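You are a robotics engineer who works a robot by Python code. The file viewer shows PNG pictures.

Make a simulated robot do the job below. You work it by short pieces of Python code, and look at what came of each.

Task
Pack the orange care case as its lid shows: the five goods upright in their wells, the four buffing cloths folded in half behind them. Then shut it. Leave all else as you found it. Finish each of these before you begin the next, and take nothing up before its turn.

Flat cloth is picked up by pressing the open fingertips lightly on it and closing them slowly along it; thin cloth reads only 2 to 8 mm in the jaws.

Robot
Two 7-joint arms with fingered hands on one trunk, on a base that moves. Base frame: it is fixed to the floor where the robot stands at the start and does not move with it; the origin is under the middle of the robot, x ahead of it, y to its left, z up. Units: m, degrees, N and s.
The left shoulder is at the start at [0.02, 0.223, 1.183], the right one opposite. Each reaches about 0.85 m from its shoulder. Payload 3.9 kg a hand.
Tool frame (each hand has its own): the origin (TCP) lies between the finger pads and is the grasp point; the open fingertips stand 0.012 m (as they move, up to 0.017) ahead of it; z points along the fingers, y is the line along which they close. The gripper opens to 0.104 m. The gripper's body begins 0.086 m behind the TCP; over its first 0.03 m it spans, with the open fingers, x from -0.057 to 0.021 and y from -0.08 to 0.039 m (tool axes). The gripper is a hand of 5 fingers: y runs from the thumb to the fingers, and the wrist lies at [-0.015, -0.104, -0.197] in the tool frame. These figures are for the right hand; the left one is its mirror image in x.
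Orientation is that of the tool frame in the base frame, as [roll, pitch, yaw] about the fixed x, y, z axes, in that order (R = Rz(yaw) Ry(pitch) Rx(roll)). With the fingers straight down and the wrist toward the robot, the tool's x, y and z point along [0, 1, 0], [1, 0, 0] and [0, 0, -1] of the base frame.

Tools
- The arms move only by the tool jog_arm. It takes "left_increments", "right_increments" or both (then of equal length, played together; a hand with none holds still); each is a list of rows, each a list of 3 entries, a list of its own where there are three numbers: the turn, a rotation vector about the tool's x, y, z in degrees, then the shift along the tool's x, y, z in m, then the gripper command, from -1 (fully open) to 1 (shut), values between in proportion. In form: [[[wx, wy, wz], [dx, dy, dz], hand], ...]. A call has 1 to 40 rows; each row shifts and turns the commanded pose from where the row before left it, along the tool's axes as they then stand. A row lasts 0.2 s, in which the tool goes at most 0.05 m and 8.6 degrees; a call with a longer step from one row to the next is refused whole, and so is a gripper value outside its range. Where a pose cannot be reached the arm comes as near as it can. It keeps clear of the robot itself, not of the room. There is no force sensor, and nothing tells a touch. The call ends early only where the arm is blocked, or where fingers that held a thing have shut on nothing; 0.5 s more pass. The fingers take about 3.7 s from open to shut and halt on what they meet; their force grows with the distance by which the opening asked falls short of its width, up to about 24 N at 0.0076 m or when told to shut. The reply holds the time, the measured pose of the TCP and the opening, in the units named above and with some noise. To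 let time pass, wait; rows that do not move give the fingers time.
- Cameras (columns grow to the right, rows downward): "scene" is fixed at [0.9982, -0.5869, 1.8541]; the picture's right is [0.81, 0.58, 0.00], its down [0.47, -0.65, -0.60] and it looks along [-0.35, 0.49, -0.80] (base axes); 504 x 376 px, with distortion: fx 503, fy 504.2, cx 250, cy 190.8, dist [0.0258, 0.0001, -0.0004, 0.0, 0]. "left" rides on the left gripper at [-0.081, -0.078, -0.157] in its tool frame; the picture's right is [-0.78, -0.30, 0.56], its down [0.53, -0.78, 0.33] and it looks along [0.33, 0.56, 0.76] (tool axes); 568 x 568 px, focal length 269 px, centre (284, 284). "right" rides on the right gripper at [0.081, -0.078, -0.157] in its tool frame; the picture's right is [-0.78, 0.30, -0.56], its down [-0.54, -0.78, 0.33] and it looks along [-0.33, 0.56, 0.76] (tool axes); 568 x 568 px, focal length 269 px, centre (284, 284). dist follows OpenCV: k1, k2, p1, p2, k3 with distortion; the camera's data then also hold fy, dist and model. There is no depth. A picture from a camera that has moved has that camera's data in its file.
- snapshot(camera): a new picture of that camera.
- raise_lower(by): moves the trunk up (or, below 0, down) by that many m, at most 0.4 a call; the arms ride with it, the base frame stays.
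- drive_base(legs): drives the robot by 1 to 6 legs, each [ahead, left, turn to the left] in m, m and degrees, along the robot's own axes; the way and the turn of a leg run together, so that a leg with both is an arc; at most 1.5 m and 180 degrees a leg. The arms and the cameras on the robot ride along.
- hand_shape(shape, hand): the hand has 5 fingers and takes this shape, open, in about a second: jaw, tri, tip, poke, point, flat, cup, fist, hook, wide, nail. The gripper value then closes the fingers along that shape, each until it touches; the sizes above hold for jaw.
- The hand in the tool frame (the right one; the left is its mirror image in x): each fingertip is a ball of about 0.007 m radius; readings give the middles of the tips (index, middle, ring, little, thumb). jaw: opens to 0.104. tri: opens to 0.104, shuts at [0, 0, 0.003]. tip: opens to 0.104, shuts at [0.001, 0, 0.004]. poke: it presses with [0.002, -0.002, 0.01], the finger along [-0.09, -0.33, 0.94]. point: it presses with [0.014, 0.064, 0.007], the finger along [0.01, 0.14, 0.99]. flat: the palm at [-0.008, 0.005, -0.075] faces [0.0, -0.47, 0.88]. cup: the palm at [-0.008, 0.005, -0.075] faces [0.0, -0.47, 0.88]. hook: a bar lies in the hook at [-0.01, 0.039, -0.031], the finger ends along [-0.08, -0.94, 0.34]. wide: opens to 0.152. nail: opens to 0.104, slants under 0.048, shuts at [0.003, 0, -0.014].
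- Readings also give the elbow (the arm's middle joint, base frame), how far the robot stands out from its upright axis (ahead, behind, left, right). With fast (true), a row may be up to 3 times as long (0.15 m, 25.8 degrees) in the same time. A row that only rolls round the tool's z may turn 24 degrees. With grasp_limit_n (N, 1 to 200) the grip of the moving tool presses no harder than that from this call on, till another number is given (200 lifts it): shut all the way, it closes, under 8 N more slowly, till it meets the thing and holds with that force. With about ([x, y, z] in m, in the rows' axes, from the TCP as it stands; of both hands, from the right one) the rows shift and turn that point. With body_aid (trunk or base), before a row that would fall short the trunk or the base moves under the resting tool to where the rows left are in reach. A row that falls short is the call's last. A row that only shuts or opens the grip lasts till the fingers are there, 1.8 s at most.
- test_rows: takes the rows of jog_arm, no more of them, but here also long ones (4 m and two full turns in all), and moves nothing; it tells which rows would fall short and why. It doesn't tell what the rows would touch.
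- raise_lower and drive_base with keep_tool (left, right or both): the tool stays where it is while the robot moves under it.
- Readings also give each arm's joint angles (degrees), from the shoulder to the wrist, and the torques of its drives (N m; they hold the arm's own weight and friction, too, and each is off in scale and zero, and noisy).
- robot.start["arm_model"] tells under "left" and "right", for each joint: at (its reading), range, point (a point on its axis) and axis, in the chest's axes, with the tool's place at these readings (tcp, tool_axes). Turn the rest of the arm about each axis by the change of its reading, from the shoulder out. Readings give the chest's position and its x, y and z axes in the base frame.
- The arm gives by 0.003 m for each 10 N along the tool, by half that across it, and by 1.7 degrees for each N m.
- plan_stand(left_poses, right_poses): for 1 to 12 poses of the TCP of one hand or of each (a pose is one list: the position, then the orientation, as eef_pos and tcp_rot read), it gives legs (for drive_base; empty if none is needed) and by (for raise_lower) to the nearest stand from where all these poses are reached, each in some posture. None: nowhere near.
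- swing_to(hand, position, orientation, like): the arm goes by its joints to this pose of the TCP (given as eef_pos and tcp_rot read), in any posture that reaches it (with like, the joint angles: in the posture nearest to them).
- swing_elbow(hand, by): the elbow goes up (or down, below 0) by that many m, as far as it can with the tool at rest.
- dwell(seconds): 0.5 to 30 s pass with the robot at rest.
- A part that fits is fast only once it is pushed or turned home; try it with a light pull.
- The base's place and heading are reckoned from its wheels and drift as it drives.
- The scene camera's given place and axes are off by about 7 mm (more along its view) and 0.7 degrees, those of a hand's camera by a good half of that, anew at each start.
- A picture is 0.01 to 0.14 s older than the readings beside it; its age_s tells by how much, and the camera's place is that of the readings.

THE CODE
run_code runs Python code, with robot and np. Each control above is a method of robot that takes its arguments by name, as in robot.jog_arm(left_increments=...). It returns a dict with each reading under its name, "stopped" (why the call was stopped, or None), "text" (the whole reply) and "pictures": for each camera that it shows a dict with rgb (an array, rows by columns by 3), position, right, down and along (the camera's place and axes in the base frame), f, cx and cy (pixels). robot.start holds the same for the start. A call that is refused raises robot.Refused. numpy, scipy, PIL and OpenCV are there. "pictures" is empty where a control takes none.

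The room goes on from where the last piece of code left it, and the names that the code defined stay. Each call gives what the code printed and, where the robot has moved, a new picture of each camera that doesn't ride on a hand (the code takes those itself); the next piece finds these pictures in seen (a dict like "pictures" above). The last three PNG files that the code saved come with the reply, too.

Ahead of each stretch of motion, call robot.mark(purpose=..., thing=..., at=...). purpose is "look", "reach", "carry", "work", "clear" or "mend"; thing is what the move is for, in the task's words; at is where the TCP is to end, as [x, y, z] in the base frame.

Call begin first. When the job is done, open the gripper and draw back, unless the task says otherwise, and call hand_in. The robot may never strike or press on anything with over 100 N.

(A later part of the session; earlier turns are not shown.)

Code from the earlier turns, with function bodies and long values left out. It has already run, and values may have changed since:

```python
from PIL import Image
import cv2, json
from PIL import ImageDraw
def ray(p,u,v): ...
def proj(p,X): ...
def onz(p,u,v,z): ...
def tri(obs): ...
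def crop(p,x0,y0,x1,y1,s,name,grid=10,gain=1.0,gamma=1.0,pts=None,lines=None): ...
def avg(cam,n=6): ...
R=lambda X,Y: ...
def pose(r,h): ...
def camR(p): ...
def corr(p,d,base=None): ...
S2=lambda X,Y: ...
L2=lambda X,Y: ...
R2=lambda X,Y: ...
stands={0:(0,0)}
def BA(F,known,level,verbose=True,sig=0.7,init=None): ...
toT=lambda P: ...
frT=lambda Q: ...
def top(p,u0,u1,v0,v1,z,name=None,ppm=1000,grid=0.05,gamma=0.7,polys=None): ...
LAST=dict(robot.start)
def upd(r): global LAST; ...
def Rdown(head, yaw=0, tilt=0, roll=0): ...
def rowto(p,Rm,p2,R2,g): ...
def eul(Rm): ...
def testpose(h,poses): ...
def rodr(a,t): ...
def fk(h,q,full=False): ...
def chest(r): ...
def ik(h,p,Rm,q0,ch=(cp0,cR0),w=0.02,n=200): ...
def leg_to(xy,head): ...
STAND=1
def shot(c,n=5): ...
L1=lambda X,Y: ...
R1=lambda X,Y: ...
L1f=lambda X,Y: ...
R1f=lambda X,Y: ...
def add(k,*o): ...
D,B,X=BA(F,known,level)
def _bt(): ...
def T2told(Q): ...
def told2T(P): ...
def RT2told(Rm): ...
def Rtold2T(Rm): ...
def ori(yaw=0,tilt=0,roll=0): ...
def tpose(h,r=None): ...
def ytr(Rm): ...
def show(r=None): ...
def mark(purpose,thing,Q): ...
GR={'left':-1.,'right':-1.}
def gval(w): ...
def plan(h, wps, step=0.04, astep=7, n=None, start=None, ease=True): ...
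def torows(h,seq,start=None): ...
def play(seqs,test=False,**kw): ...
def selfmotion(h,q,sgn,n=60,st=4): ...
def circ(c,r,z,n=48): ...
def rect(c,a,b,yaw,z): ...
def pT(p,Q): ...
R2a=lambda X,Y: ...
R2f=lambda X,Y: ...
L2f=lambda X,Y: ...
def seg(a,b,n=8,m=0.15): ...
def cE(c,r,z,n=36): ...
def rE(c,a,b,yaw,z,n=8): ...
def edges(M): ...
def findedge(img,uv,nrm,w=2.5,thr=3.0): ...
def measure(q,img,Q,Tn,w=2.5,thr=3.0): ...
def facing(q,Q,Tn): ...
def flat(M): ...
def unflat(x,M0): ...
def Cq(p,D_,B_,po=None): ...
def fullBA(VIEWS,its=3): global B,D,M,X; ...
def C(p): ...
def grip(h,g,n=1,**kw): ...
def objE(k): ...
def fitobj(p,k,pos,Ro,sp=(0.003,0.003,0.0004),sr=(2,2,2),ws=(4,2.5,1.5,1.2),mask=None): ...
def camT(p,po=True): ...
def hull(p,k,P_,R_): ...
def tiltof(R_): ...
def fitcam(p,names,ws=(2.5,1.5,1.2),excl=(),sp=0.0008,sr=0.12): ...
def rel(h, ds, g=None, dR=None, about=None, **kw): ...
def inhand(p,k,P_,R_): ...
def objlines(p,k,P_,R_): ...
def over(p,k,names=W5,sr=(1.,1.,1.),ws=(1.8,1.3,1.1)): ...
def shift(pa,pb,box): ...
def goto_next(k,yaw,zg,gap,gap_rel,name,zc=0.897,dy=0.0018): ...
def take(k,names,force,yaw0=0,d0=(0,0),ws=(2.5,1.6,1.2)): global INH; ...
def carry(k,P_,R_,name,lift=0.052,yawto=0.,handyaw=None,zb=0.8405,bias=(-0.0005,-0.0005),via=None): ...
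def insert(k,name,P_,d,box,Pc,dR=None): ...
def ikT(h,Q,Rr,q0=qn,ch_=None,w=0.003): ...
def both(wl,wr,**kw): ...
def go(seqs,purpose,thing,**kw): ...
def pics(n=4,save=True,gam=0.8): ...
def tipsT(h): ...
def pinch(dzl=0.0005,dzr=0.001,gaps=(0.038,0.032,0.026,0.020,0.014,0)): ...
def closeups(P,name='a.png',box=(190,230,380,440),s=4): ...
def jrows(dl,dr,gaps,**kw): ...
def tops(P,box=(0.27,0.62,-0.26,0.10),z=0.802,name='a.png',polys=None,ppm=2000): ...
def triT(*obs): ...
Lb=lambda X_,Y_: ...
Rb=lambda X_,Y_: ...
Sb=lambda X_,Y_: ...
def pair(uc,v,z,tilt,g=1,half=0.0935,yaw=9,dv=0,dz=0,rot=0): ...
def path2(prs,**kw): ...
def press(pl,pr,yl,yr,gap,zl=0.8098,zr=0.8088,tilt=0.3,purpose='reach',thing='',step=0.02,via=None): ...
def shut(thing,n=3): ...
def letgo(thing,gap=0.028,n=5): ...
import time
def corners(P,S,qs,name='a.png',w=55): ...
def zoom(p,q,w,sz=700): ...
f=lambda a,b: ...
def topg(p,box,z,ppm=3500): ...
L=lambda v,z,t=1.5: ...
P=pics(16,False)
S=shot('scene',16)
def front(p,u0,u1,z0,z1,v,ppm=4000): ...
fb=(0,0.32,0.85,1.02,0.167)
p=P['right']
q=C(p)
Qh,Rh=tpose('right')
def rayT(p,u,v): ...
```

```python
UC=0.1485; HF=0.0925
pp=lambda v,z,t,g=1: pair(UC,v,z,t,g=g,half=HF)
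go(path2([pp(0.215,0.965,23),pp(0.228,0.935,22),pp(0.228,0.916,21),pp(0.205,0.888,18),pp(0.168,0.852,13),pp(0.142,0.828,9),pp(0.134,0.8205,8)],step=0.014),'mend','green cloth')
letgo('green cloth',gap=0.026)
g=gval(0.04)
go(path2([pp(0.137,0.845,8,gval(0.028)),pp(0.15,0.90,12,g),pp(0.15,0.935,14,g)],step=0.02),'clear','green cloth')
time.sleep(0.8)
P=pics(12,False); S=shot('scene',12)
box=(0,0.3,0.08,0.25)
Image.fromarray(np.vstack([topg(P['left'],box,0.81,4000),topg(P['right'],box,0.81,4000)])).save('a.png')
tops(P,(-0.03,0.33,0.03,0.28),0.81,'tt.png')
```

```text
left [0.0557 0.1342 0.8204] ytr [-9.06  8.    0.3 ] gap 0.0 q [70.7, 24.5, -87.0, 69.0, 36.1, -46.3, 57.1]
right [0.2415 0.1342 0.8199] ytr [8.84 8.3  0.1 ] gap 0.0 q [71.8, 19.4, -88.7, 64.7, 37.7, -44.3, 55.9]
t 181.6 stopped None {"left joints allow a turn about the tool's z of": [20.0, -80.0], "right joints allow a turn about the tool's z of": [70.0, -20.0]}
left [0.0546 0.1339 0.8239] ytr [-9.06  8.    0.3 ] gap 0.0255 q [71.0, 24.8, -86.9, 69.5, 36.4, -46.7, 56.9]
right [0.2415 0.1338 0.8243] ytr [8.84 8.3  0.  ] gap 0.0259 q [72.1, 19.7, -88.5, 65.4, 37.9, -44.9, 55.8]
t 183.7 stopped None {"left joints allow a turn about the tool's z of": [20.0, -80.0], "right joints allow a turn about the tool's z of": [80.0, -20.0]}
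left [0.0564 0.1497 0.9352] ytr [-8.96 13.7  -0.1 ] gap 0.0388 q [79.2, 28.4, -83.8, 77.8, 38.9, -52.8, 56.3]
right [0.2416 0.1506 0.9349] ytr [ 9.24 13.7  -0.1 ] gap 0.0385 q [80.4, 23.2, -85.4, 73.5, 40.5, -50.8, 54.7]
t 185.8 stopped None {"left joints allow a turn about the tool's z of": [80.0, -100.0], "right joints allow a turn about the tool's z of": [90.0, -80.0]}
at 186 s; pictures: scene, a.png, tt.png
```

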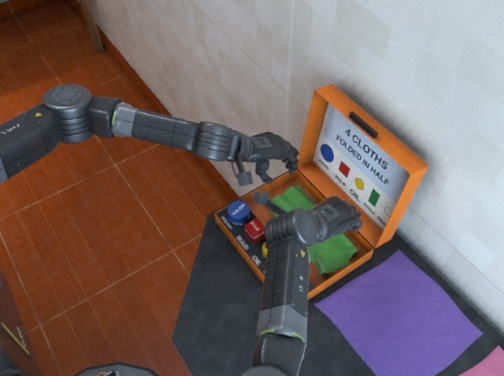

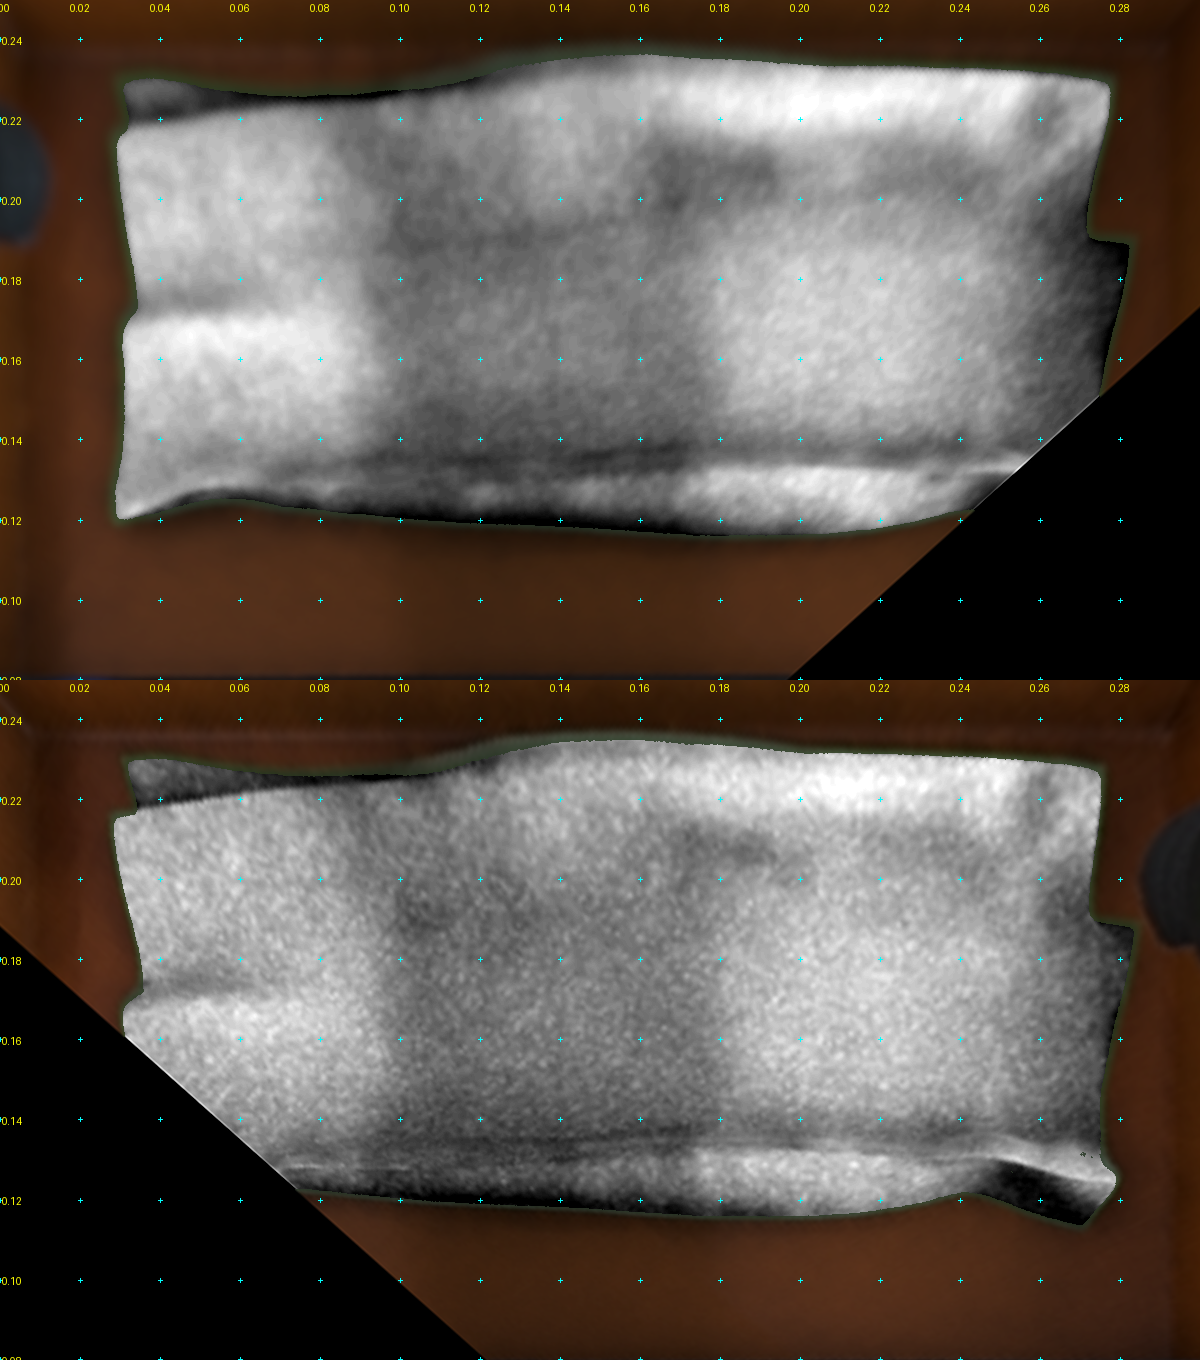

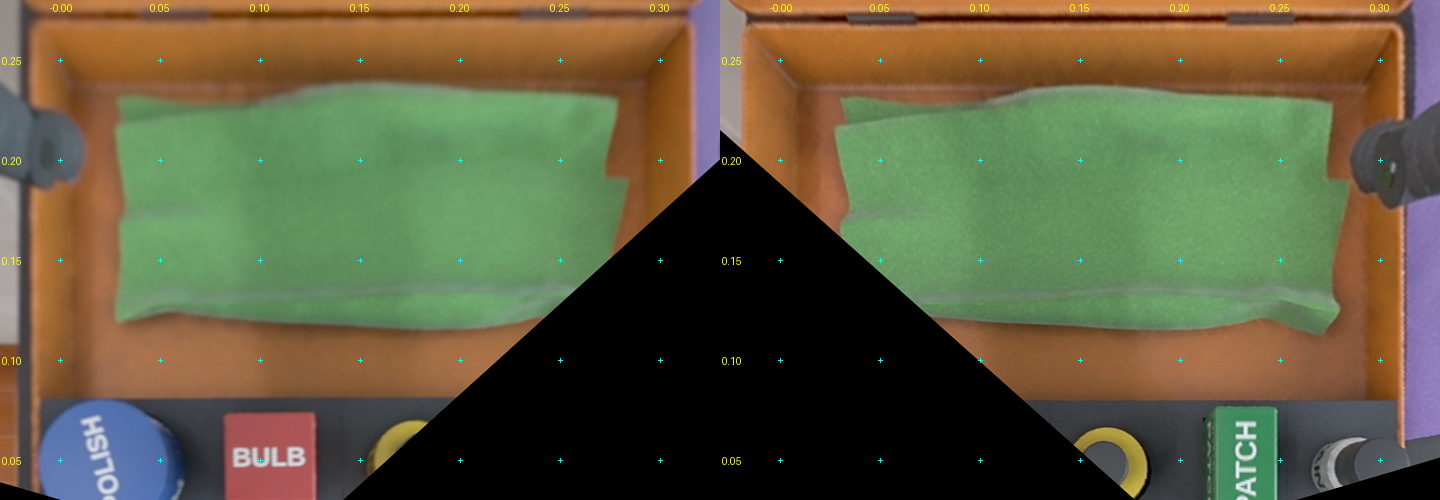

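```python
print({k:toT(v).round(4).tolist() for k,v in X.items()})
print(stands,B,STAND)
print({k:v for k,v in LAST.items() if k not in('pictures','text') and 'joint' not in k})
pics(6,True);
```

```text
{'bw_fp': [0.0898, 0.0274, 0.8358], 'bw_bp': [0.0895, 0.0623, 0.8358], 'bw_bo': [0.1241, 0.0624, 0.8357], 'bw_fo': [0.1241, 0.0273, 0.8357], 'pw_fo': [0.2059, 0.0211, 0.8361], 'pw_bo': [0.2058, 0.068, 0.8362], 'pw_bp': [0.2307, 0.068, 0.8359], 'pw_fp': [0.2305, 0.021, 0.8358], 'polw': [0.038, 0.0441, 0.8359], 'oilw': [0.1646, 0.0443, 0.836], 'paintw': [0.268, 0.0443, 0.8361], 'caseFL': [-0.0006, -0.0, 0.8367], 'caseFR': [0.2928, 0.0003, 0.8355], 'bulb1b': [0.1214, -0.0457, 0.8572], 'bulb2b': [0.1547, -0.0383, 0.8572], 'bulb3b': [0.162, -0.0719, 0.8573], 'bulb4b': [0.1291, -0.0786, 0.8572], 'patch1': [0.1932, -0.0474, 0.8565], 'patch2': [0.2165, -0.0495, 0.8562], 'patch3': [0.2132, -0.0941, 0.8564], 'patch4': [0.189, -0.0927, 0.8566], 'pol': [0.2292, -0.1451, 0.8452], 'oil': [0.0852, -0.0556, 0.8598], 'paint': [0.1622, -0.1363, 0.86], 'tabcorner': [-0.0272, -0.0072, 0.8007], 'tabcorner2': [0.2011, -0.2376, 0.8013], 'lidTL': [0.0003, 0.2844, 1.0801], 'lidTR': [0.2925, 0.2842, 1.0813], 'lidTLb': [0.0011, 0.3352, 1.0747], 'lid_y': [0.1642, 0.3062, 0.8994], 'lid_r': [0.1097, 0.306, 0.8998], 'lid_g': [0.214, 0.3062, 0.8996], 'caseBR': [0.2941, 0.2452, 0.835], 'caseBL': [-0.0001, 0.2465, 0.8357], 'purpBR': [0.5665, 0.3129, 0.802], 'pinkBL': [0.6002, 0.3193, 0.8018], 'foamL': [0.0014, 0.0768, 0.8347], 'foamR': [0.2922, 0.077, 0.8346], 'pinkBR': [0.845, 0.306, 0.8019], 'tabBR': [0.8481, 0.3352, 0.8017], 'purpFL': [0.3139, 0.06, 0.802], 'greenBL': [0.3205, 0.0383, 0.802], 'purpBL': [0.3164, 0.3139, 0.8018], 'greenFR': [0.559, -0.2234, 0.802], 'blueFL': [0.5931, -0.2204, 0.8018],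 'blueFR': [0.8452, -0.2189, 0.802], 'greenBR': [0.5705, 0.0282, 0.802], 'purpFR': [0.5633, 0.0611, 0.802], 'pinkFL': [0.5849, 0.0652, 0.8018], 'blueBL': [0.5944, 0.0331, 0.8021], 'greenFL': [0.3091, -0.2142, 0.802]}
{0: (0, 0), 1: (0.4562, -0.6238)} {1: array([ 0.0044,  0.0024, -0.0132])} 1
{'stopped': None, 't': 185.8, 'left_eef_pos': [0.5921, 0.0425, 0.9352], 'left_tcp_rot': [166.3, 0.1, 151.4], 'left_finger_gap': 0.0388, 'left_shape': 'jaw', 'left_fingertips': [[-0.0054, 0.0261, 0.0043], [0.0109, 0.027, 0.0041], [0.0277, 0.0275, -0.0002], [0.0431, 0.0292, -0.0114], [0.001, -0.0275, 0.0033]], 'left_elbow': [0.229, -0.204, 1.119], 'right_eef_pos': [0.7668, -0.0189, 0.9349], 'right_tcp_rot': [166.3, 0.1, 169.6], 'right_finger_gap': 0.0385, 'right_shape': 'jaw', 'right_fingertips': [[0.0055, 0.0271, 0.0038], [-0.0107, 0.0266, 0.0039], [-0.0271, 0.0277, 0.0007], [-0.0428, 0.0283, -0.0112], [0.0, -0.0278, 0.0036]], 'right_elbow': [0.882, -0.444, 1.1231], 'trunk travel left (down, up)': [-0.298, 0.093], 'robot x, y, heading': [0.4563, -0.6239, 68.7], 'stands out': [0.73, 0.37, 0.43, 0.4], 'chest position': [0.4479, -0.6401, 1.1835], 'chest axes': [[0.3611, 0.9318, -0.0356], [-0.9324, 0.3614, -0.0002], [0.0127, 0.0333, 0.9994]]}
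at 186 s; pictures: left.png, right.png
```

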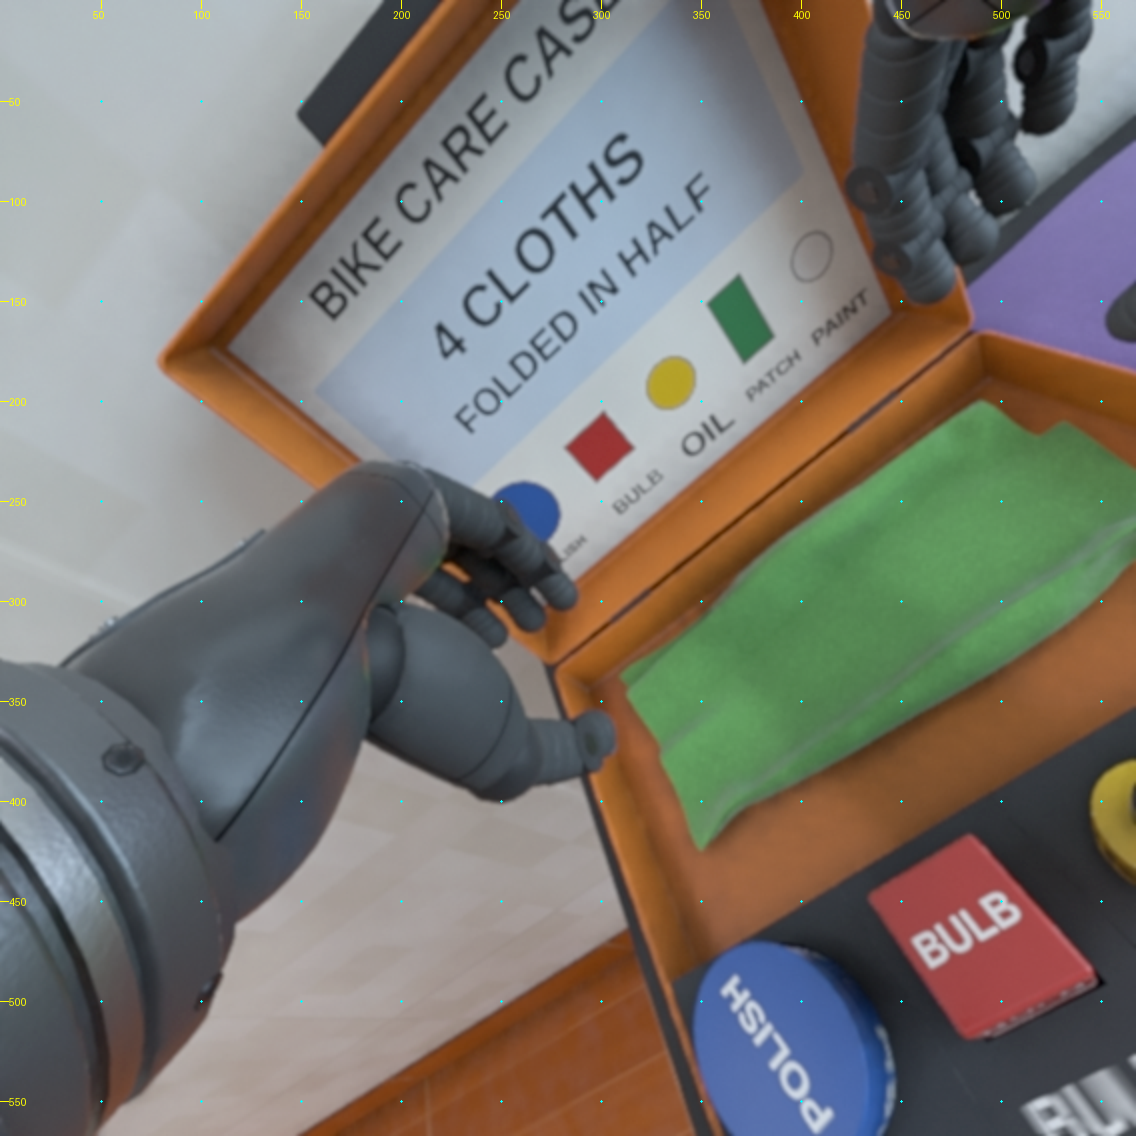

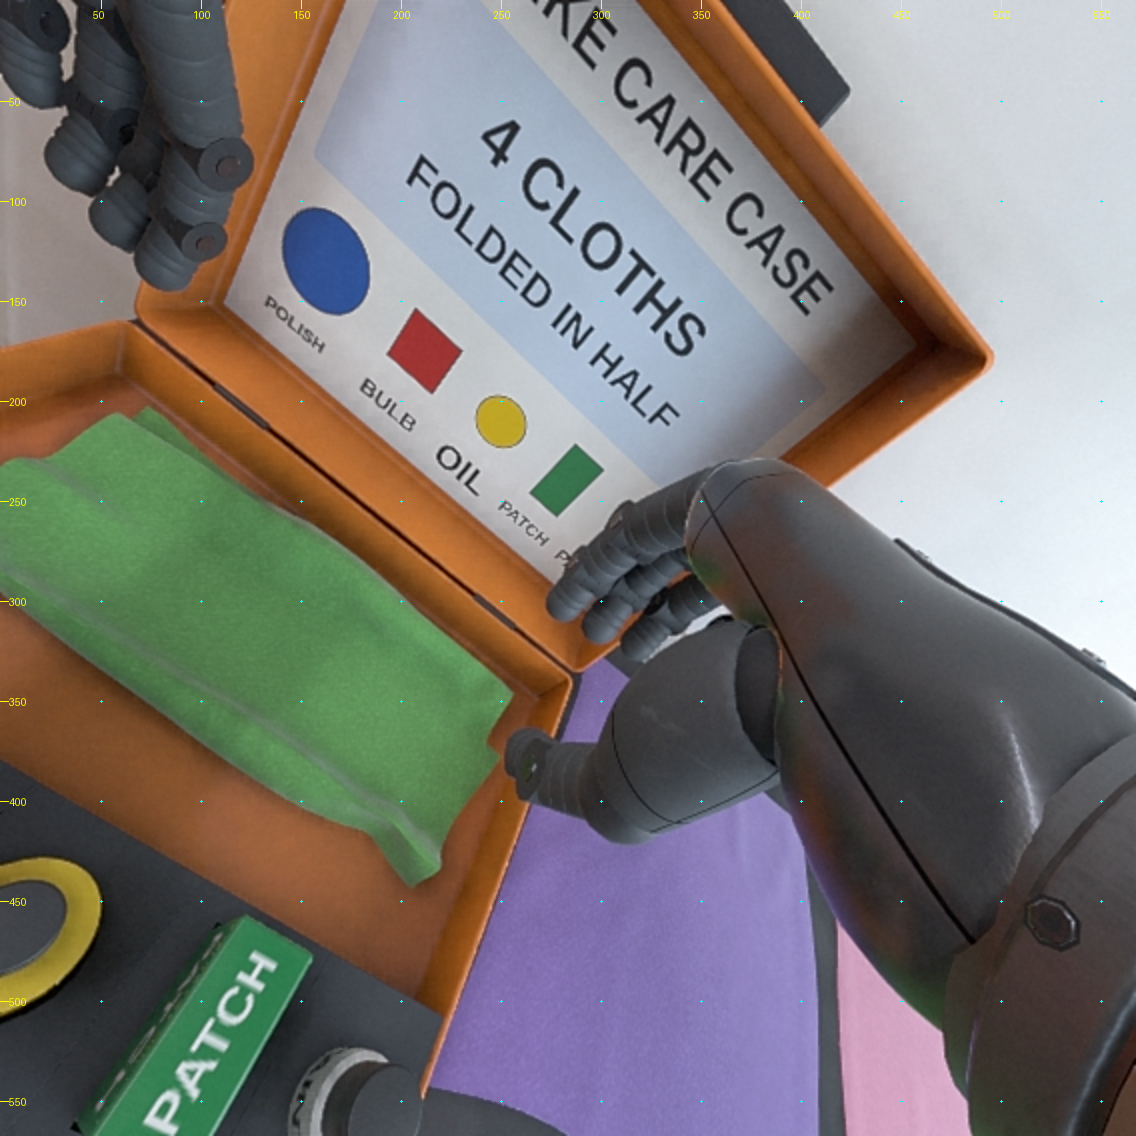

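```python
def baseT(): return told2T([*LAST['robot x, y, heading'][:2],0])[:2]
def slide(uv,purpose,thing,dhead=0):
    d=np.array(uv)-baseT()
    leg=leg_to(T2told([*uv,0]),LAST['robot x, y, heading'][2]+dhead); print('leg',leg)
    mark(purpose,thing,tpose('right')[0]+[*d,0])
    r=upd(robot.drive_base(legs=[leg])); show(); print(baseT(),r['robot x, y, heading']); return r
print(baseT())
r=slide((0.442,-0.492),'reach','purple cloth'); print(r['text'][:600])
P=pics(8,False)
tops(P,(0.27,0.63,0.02,0.36),0.802,'tt.png',polys=[[toT(X[k])[:2] for k in('purpFL','purpFR','purpBR','purpBL')]])
Image.fromarray(np.hstack([cv2.resize(P[h]['rgb'],(800,800),interpolation=cv2.INTER_CUBIC) for h in ['left','right']])).save('a.png')
```

```text
[ 0.1525 -0.5235]
leg [0.03987927927505342, -0.28845198879899775, 0.0]
left [0.3475 0.1836 0.9352] ytr [-8.96 14.1  -0.2 ] gap 0.0388 q [79.0, 28.5, -83.6, 77.9, 38.5, -52.3, 56.5]
right [0.5324 0.184  0.9346] ytr [ 9.34 13.7   0.  ] gap 0.0385 q [80.4, 23.2, -85.4, 73.5, 40.5, -50.8, 54.6]
t 188.4 stopped None {}
[ 0.4435 -0.4912] [0.7412, -0.6913, 68.8]
t: 188.4
left_eef_pos: [0.8776, -0.0235, 0.9352]
left_tcp_rot: [165.9, 0.2, 151.4]
left_finger_gap: 0.0388
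left_shape: jaw
left_fingertips: [[-0.0054, 0.0261, 0.0043], [0.0109, 0.027, 0.0041], [0.0277, 0.0275, -0.0002], [0.0431, 0.0292, -0.0114], [0.001, -0.0275, 0.0033]]
left_joint angles: [79.0, 28.5, -83.6, 77.9, 38.5, -52.3, 56.5]
left_joint torques: [17.69, 2.47, 8.76, 1.22, -0.37, 0.36, -0.28]
left_elbow: [0.513, -0.271, 1.119]
right_eef_pos: [1.0519, -0.0852, 0.9346]
right_tcp_rot: [166.3, 0.0, 169.7]
right_finger_gap: 0.0385
right_shape: jaw
right_fingertips: [[0.0055, 0.0271, 0.0038],
at 188 s; pictures: scene, tt.png, a.png
```

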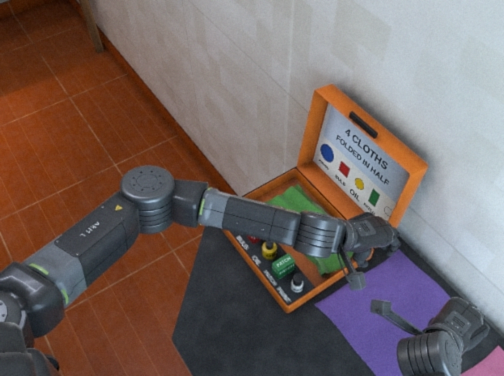

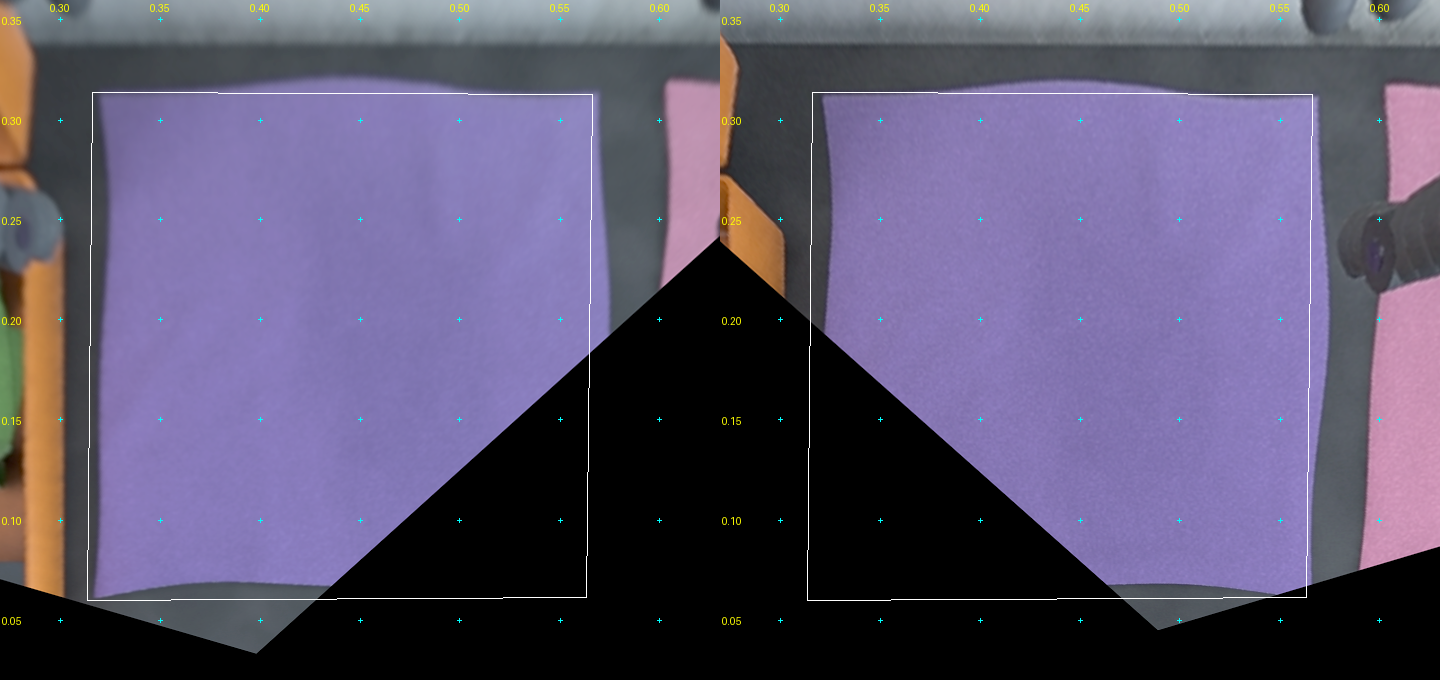

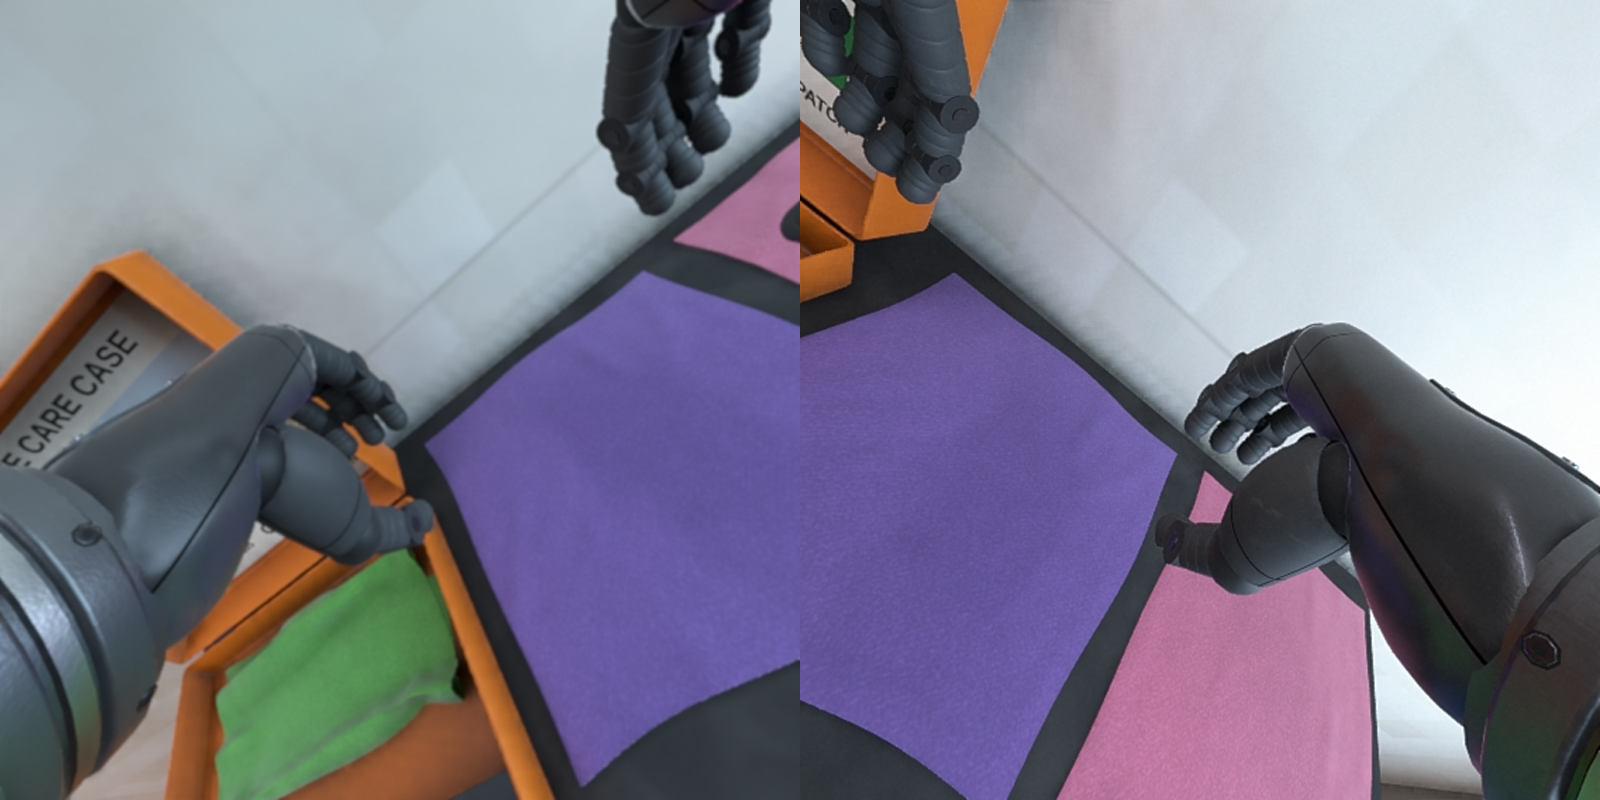

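```python
def press2(pl,pr,gap,thing,zl=0.8096,zr=0.8084,tilt=0.3,yl=-9,yr=9,step=0.025):
    g=gval(gap)
    sq=both([([*pl,0.832],ori(yl,tilt),g)],[([*pr,0.832],ori(yr,tilt),g)],step=step)
    for h,p_,y,z in [('left',pl,yl,zl),('right',pr,yr,zr)]: sq[h]+=[(np.array([*p_,zz]),ori(y,tilt),g) for zz in (0.822,0.815,0.812,z)]
    r=go(sq,'reach',thing); print(r['left_joint torques'],r['right_joint torques'],sep='\n'); print(tipsT('left')[[0,1,2,4]],tipsT('right')[[0,1,2,4]])
press2((0.3545,0.191),(0.5415,0.1895),0.048,'purple cloth')
```

```text
left [0.3546 0.1915 0.8118] ytr [-9.16  0.3  -0.1 ] gap 0.0473 q [73.0, 14.9, -85.9, 49.4, 53.5, -45.7, 39.1]
right [0.5408 0.1897 0.8102] ytr [9.14 0.5  0.1 ] gap 0.0473 q [73.4, 11.5, -87.0, 45.6, 55.9, -43.9, 35.7]
t 190.7 stopped None {"left joints allow a turn about the tool's z of": [40.0, -50.0], "right joints allow a turn about the tool's z of": [50.0, -20.0]}
[16.3, 1.38, 5.18, 0.08, -0.09, 0.16, -0.43]
[18.19, -0.31, 4.69, 0.09, -0.18, 0.3, -0.01]
[[0.3659 0.221  0.8077]
 [0.3493 0.224  0.8079]
 [0.3321 0.2259 0.8121]
 [0.3502 0.1601 0.8089]] [[0.5302 0.2188 0.806 ]
 [0.5472 0.2223 0.8066]
 [0.5619 0.2238 0.8097]
 [0.5466 0.1591 0.8062]]
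at 191 s; pictures: scene
```

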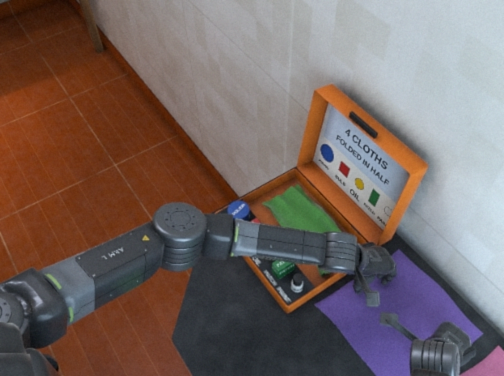

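```python
def shut2(thing):
    mark('work',thing,tpose('right')[0]); rows=[[[0,0,0],[0,0,0],1]]*2
    r=upd(robot.jog_arm(left_increments=rows,right_increments=rows)); GR['left']=GR['right']=1.; show()
P0=pics(6,False)
shut2('purple cloth')
P=pics(8,False); S=shot('scene',8)
bx=(0.29,0.61,0.03,0.35)
tops(P0,bx,0.802,'a.png',ppm=2200); tops(P,bx,0.802,'tt.png',ppm=2200)
top(S,*bx,0.802,'b.png',2200)
```

```text
left [0.3545 0.1912 0.8111] ytr [-9.16  0.4  -0.1 ] gap 0.0018 q [72.9, 15.1, -86.0, 49.7, 53.2, -45.7, 39.5]
right [0.5405 0.1894 0.8094] ytr [9.14 0.5  0.1 ] gap 0.0 q [73.3, 11.5, -87.0, 45.7, 55.9, -43.9, 35.8]
t 193.7 stopped None {"left joints allow a turn about the tool's z of": [40.0, -50.0], "right joints allow a turn about the tool's z of": [50.0, -20.0]}
at 194 s; pictures: scene, a.png, tt.png, b.png
```

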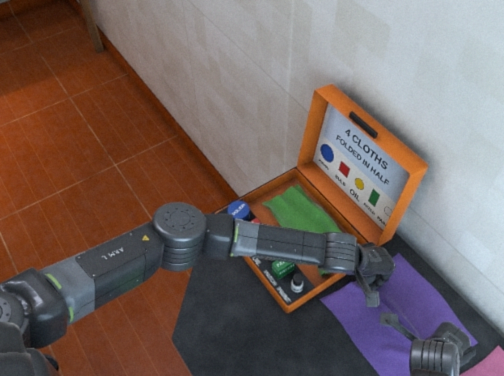

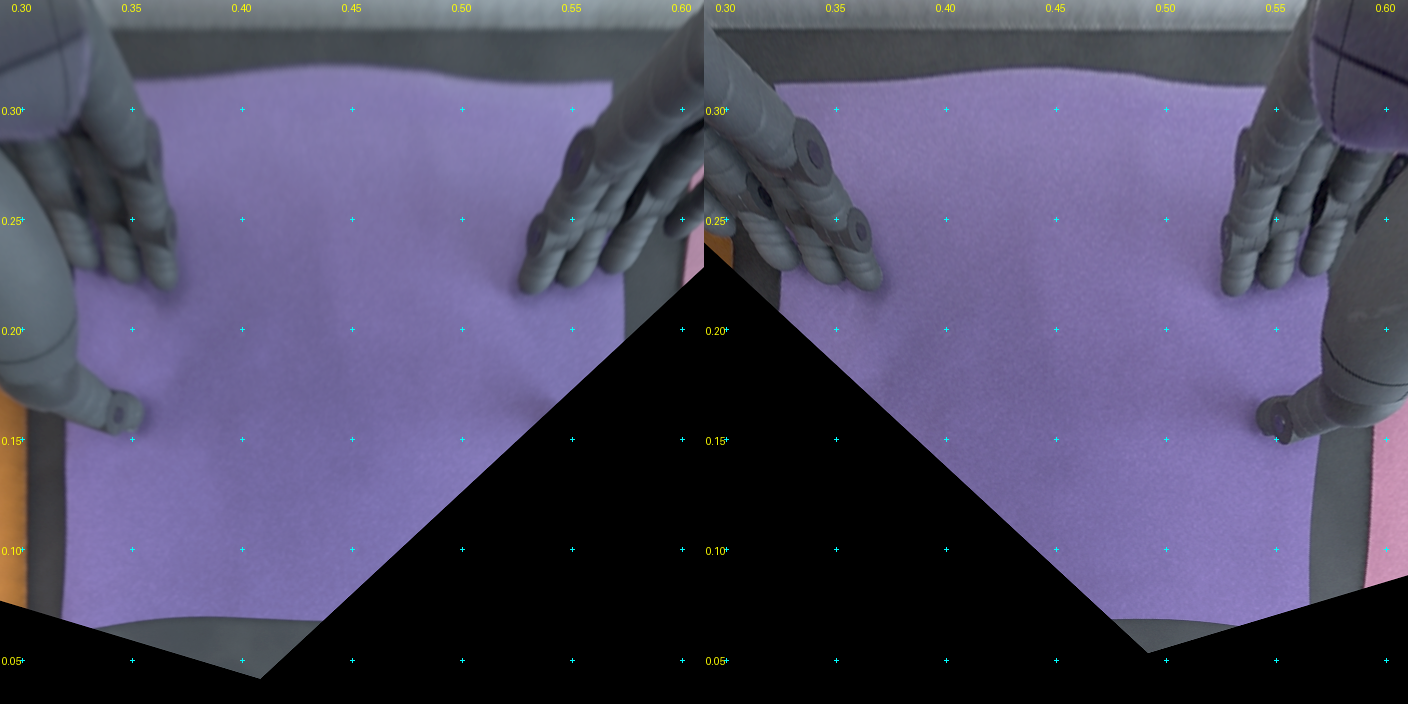

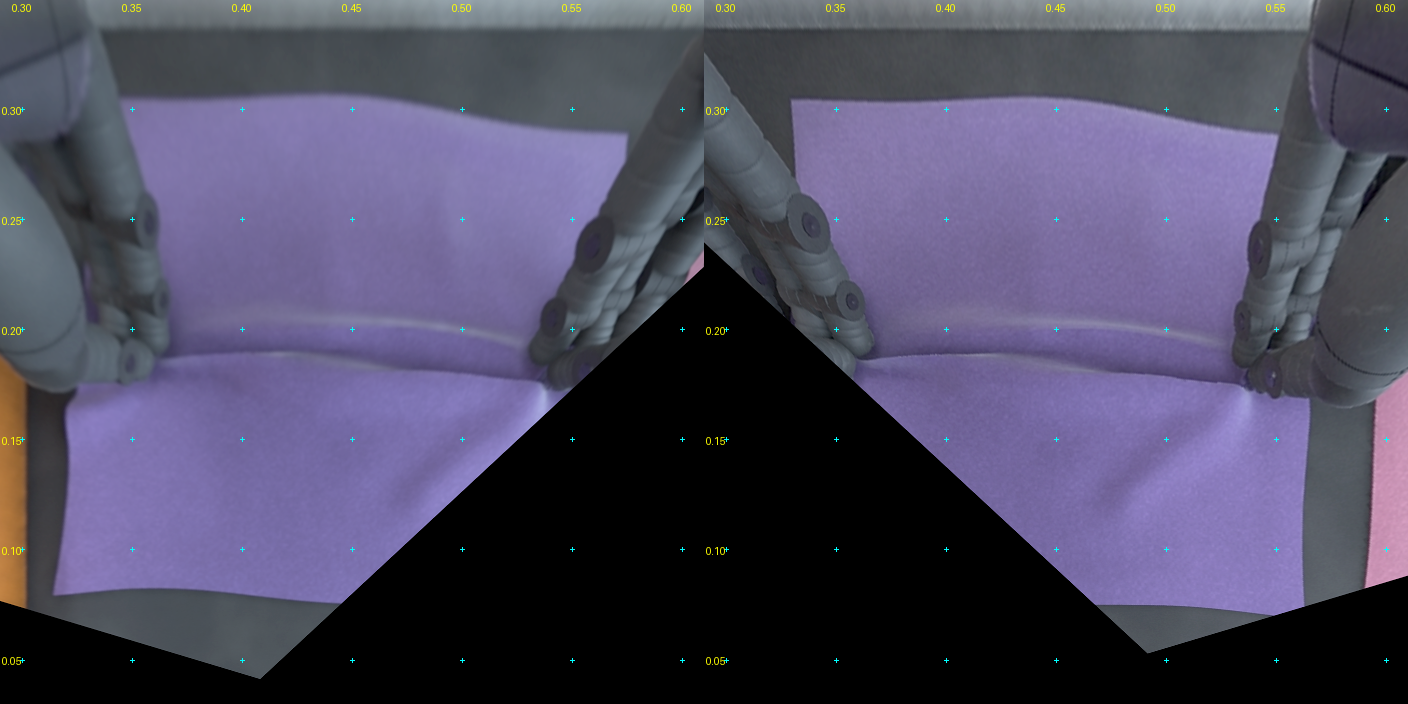

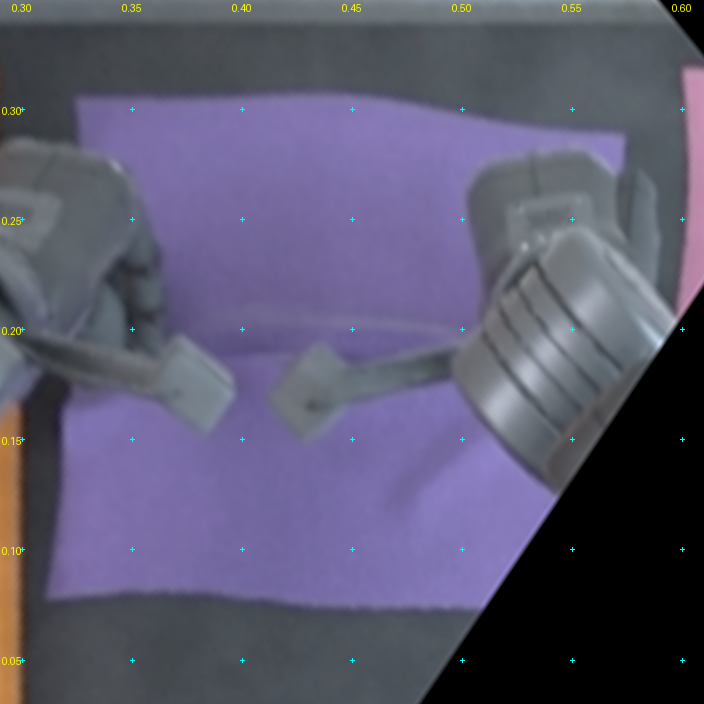

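```python
def lift2(thing,vend,z=0.99,half=0.0925):
    a,b=tpose('left')[0],tpose('right')[0]; uc=(a[0]+b[0])/2; vm=(a[1]+b[1])/2
    ya,yb=ytr(tpose('left')[1])[0],ytr(tpose('right')[1])[0]
    wl=[([a[0],a[1],0.828],ori(ya,2),1),([a[0],a[1]*0.6+vend*0.4,0.89],ori((ya-9)/2,11),1),([uc-half,vend,z],ori(-9,22),1)]
    wr=[([b[0],b[1],0.828],ori(yb,2),1),([b[0],b[1]*0.6+vend*0.4,0.89],ori((yb+9)/2,11),1),([uc+half,vend,z],ori(9,22),1)]
    return go(both(wl,wr,step=0.02),'carry',thing)
lift2('purple cloth',0.20)
time.sleep(2.0)
P=pics(8,False); S=shot('scene',8)
fb=(0.29,0.61,0.84,1.01,0.2)
Image.fromarray(np.vstack([front(P['left'],*fb),front(P['right'],*fb)])).save('tt.png')
crop(S,320,200,504,376,6,'a.png',grid=10,gamma=0.75)
```

```text
left [0.3548 0.1998 0.9892] ytr [-8.86 21.9  -0.1 ] gap 0.0 q [81.6, 28.9, -82.1, 80.4, 32.5, -52.2, 60.3]
right [0.54   0.2004 0.9894] ytr [ 8.84 21.9  -0.  ] gap 0.0 q [82.8, 25.8, -83.6, 77.2, 34.5, -49.7, 58.5]
t 196.8 stopped None {"left joints allow a turn about the tool's z of": [30.0, -100.0], "right joints allow a turn about the tool's z of": [100.0, -30.0]}
at 198 s; pictures: scene, tt.png, a.png
```

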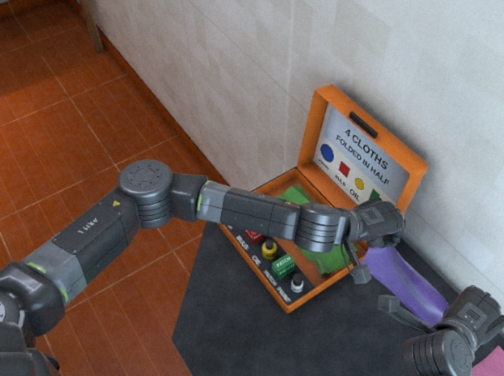

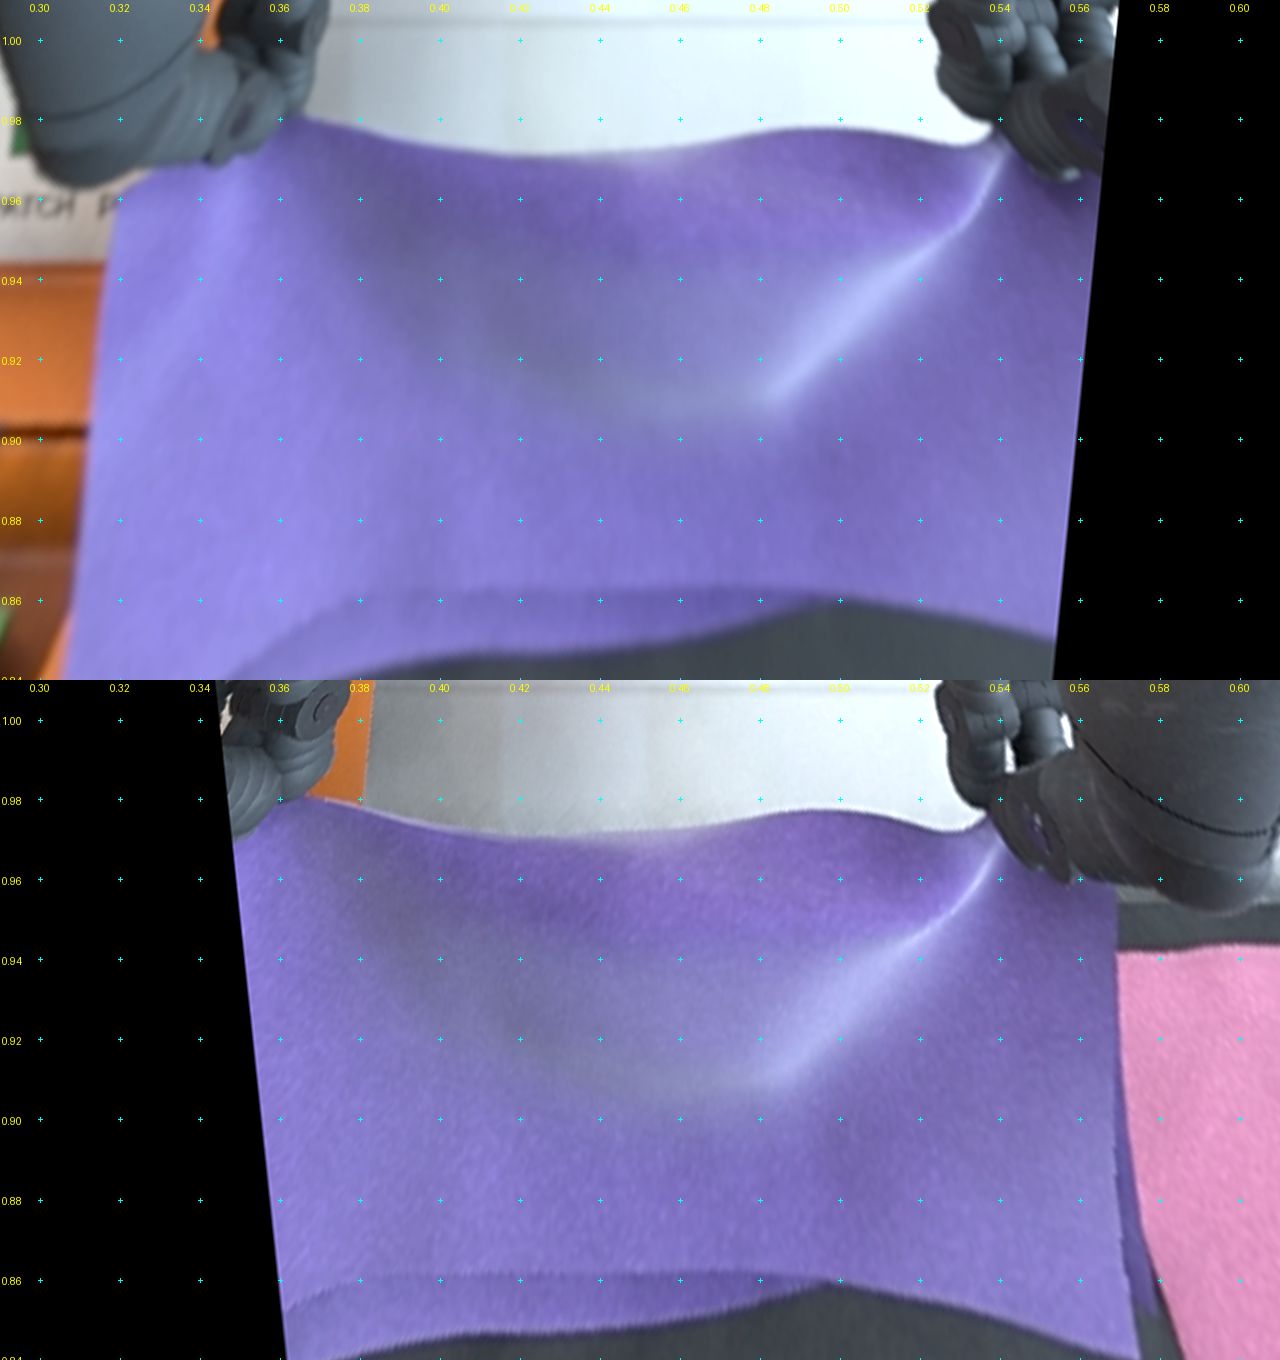

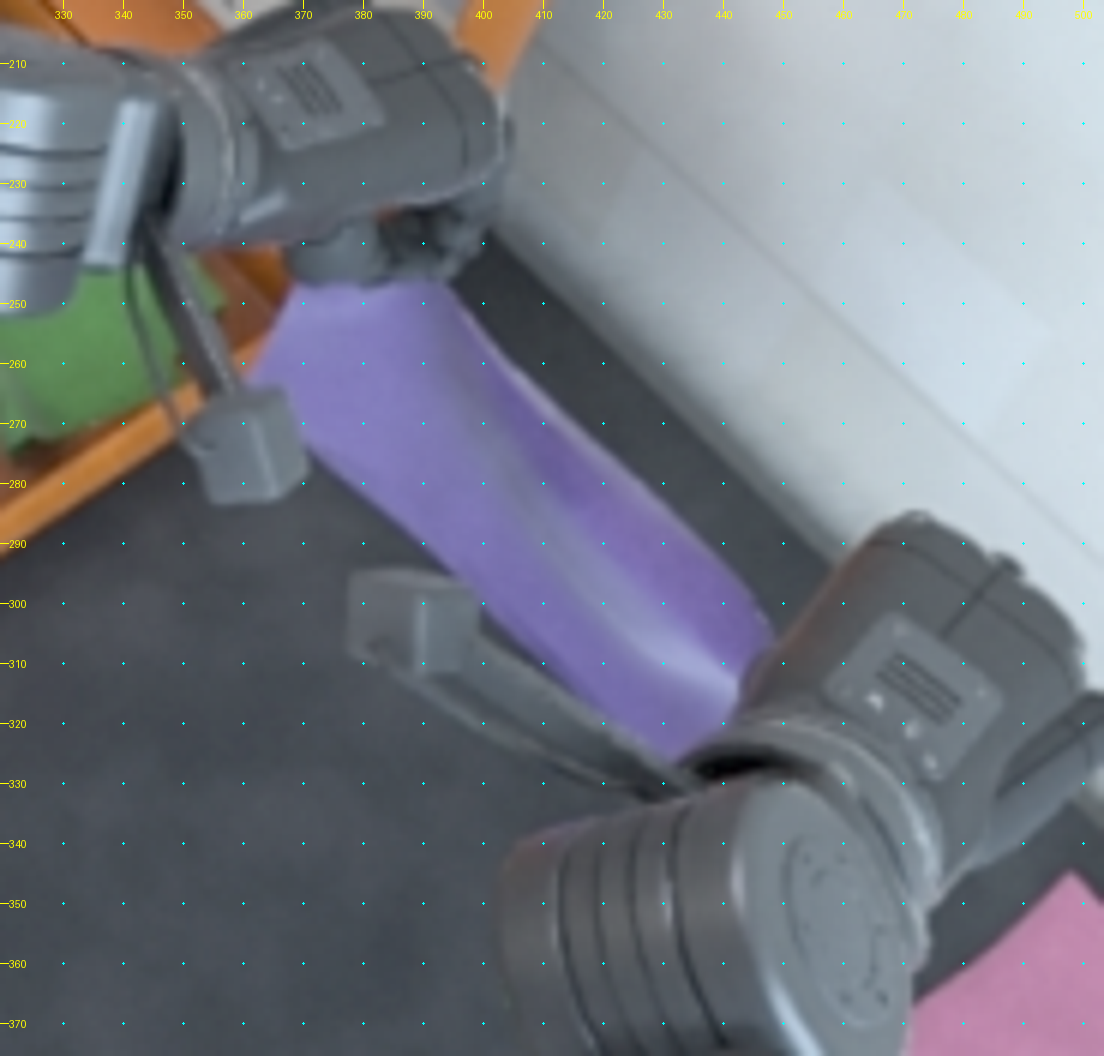

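```python
r=slide((0.149,-0.520),'carry','purple cloth')
time.sleep(2.0)
P=pics(8,False); S=shot('scene',8)
def blobs(P):
    # lid symbols: apparent place in the table frame, by the ray that meets the lid's plane
    out={}
    for h in P:
        p=P[h]; a=p['rgb'].astype(float)
        for k,f in {'lid_y':lambda a:(a[...,0]>a[...,2]*1.8)&(a[...,1]>a[...,2]*1.6)&(a[...,1]>a[...,0]*0.72),'lid_r':lambda a:(a[...,0]>a[...,1]*2.0)&(a[...,0]>a[...,2]*2.0)&(a[...,1]<a[...,2]*1.35),'lid_g':lambda a:(a[...,1]>a[...,0]*1.4)&(a[...,1]>a[...,2]*1.15)&(a[...,2]>a[...,0]*1.15)}.items():
            c=np.ravel(proj(C(p),X[k])); m=f(a).astype(np.uint8)
            n,lab,st,ce=cv2.connectedComponentsWithStats(m)
            best=[i for i in range(1,n) if st[i,4]>80 and np.linalg.norm(ce[i]-c)<22]
            if best: out[(h,k)]=(ce[best[0]],c,st[best[0],4])
    return out
o=blobs(P)
for k,v in o.items(): print(k,v[0].round(1),v[1].round(1),v[2])
for k in ('lid_y','lid_r','lid_g'):
    if ('left',k) in o and ('right',k) in o: print(k,triT((P['left'],*o[('left',k)][0]),(P['right'],*o[('right',k)][0]))[0]-toT(X[k]))
Image.fromarray(np.hstack([cv2.resize(P[h]['rgb'],(800,800),interpolation=cv2.INTER_CUBIC) for h in ['left','right']])).save('a.png')
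tops(P,(-0.04,0.34,0.0,0.28),0.835,'tt.png',polys=[[(0,0.077),(0.293,0.077),(0.293,0.246),(0,0.246)]])
crop(S,220,130,400,310,6,'b.png',grid=10,gamma=0.75)
```

```text
leg [-0.036764468975638134, 0.29360227614270906, 0.0]
left [0.0544 0.1687 0.9886] ytr [-8.76 21.9  -0.2 ] gap 0.0 q [81.5, 28.8, -82.1, 80.3, 32.5, -52.1, 60.3]
right [0.2397 0.1697 0.9896] ytr [ 9.04 21.8  -0.1 ] gap 0.0 q [82.8, 25.8, -83.6, 77.1, 34.6, -49.7, 58.4]
t 201.0 stopped None {}
[ 0.144  -0.5229] [0.4485, -0.6205, 69.3]
('left', 'lid_y') [376.9 242.8] [374.2 243.7] 362
('left', 'lid_r') [341.  270.8] [338.7 271.1] 440
('left', 'lid_g') [411.5 215.3] [408.6 216.7] 561
('right', 'lid_y') [209.  264.1] [208.1 261.2] 416
('right', 'lid_r') [171. 234.] [170.4 231.1] 627
('right', 'lid_g') [241.7 289.5] [240.5 286.6] 494
lid_y [ 0.003  -0.0017 -0.0007]
lid_r [ 0.0025 -0.0011 -0.0015]
lid_g [ 0.0034 -0.001  -0.0009]
at 202 s; pictures: scene, a.png, tt.png, b.png
```

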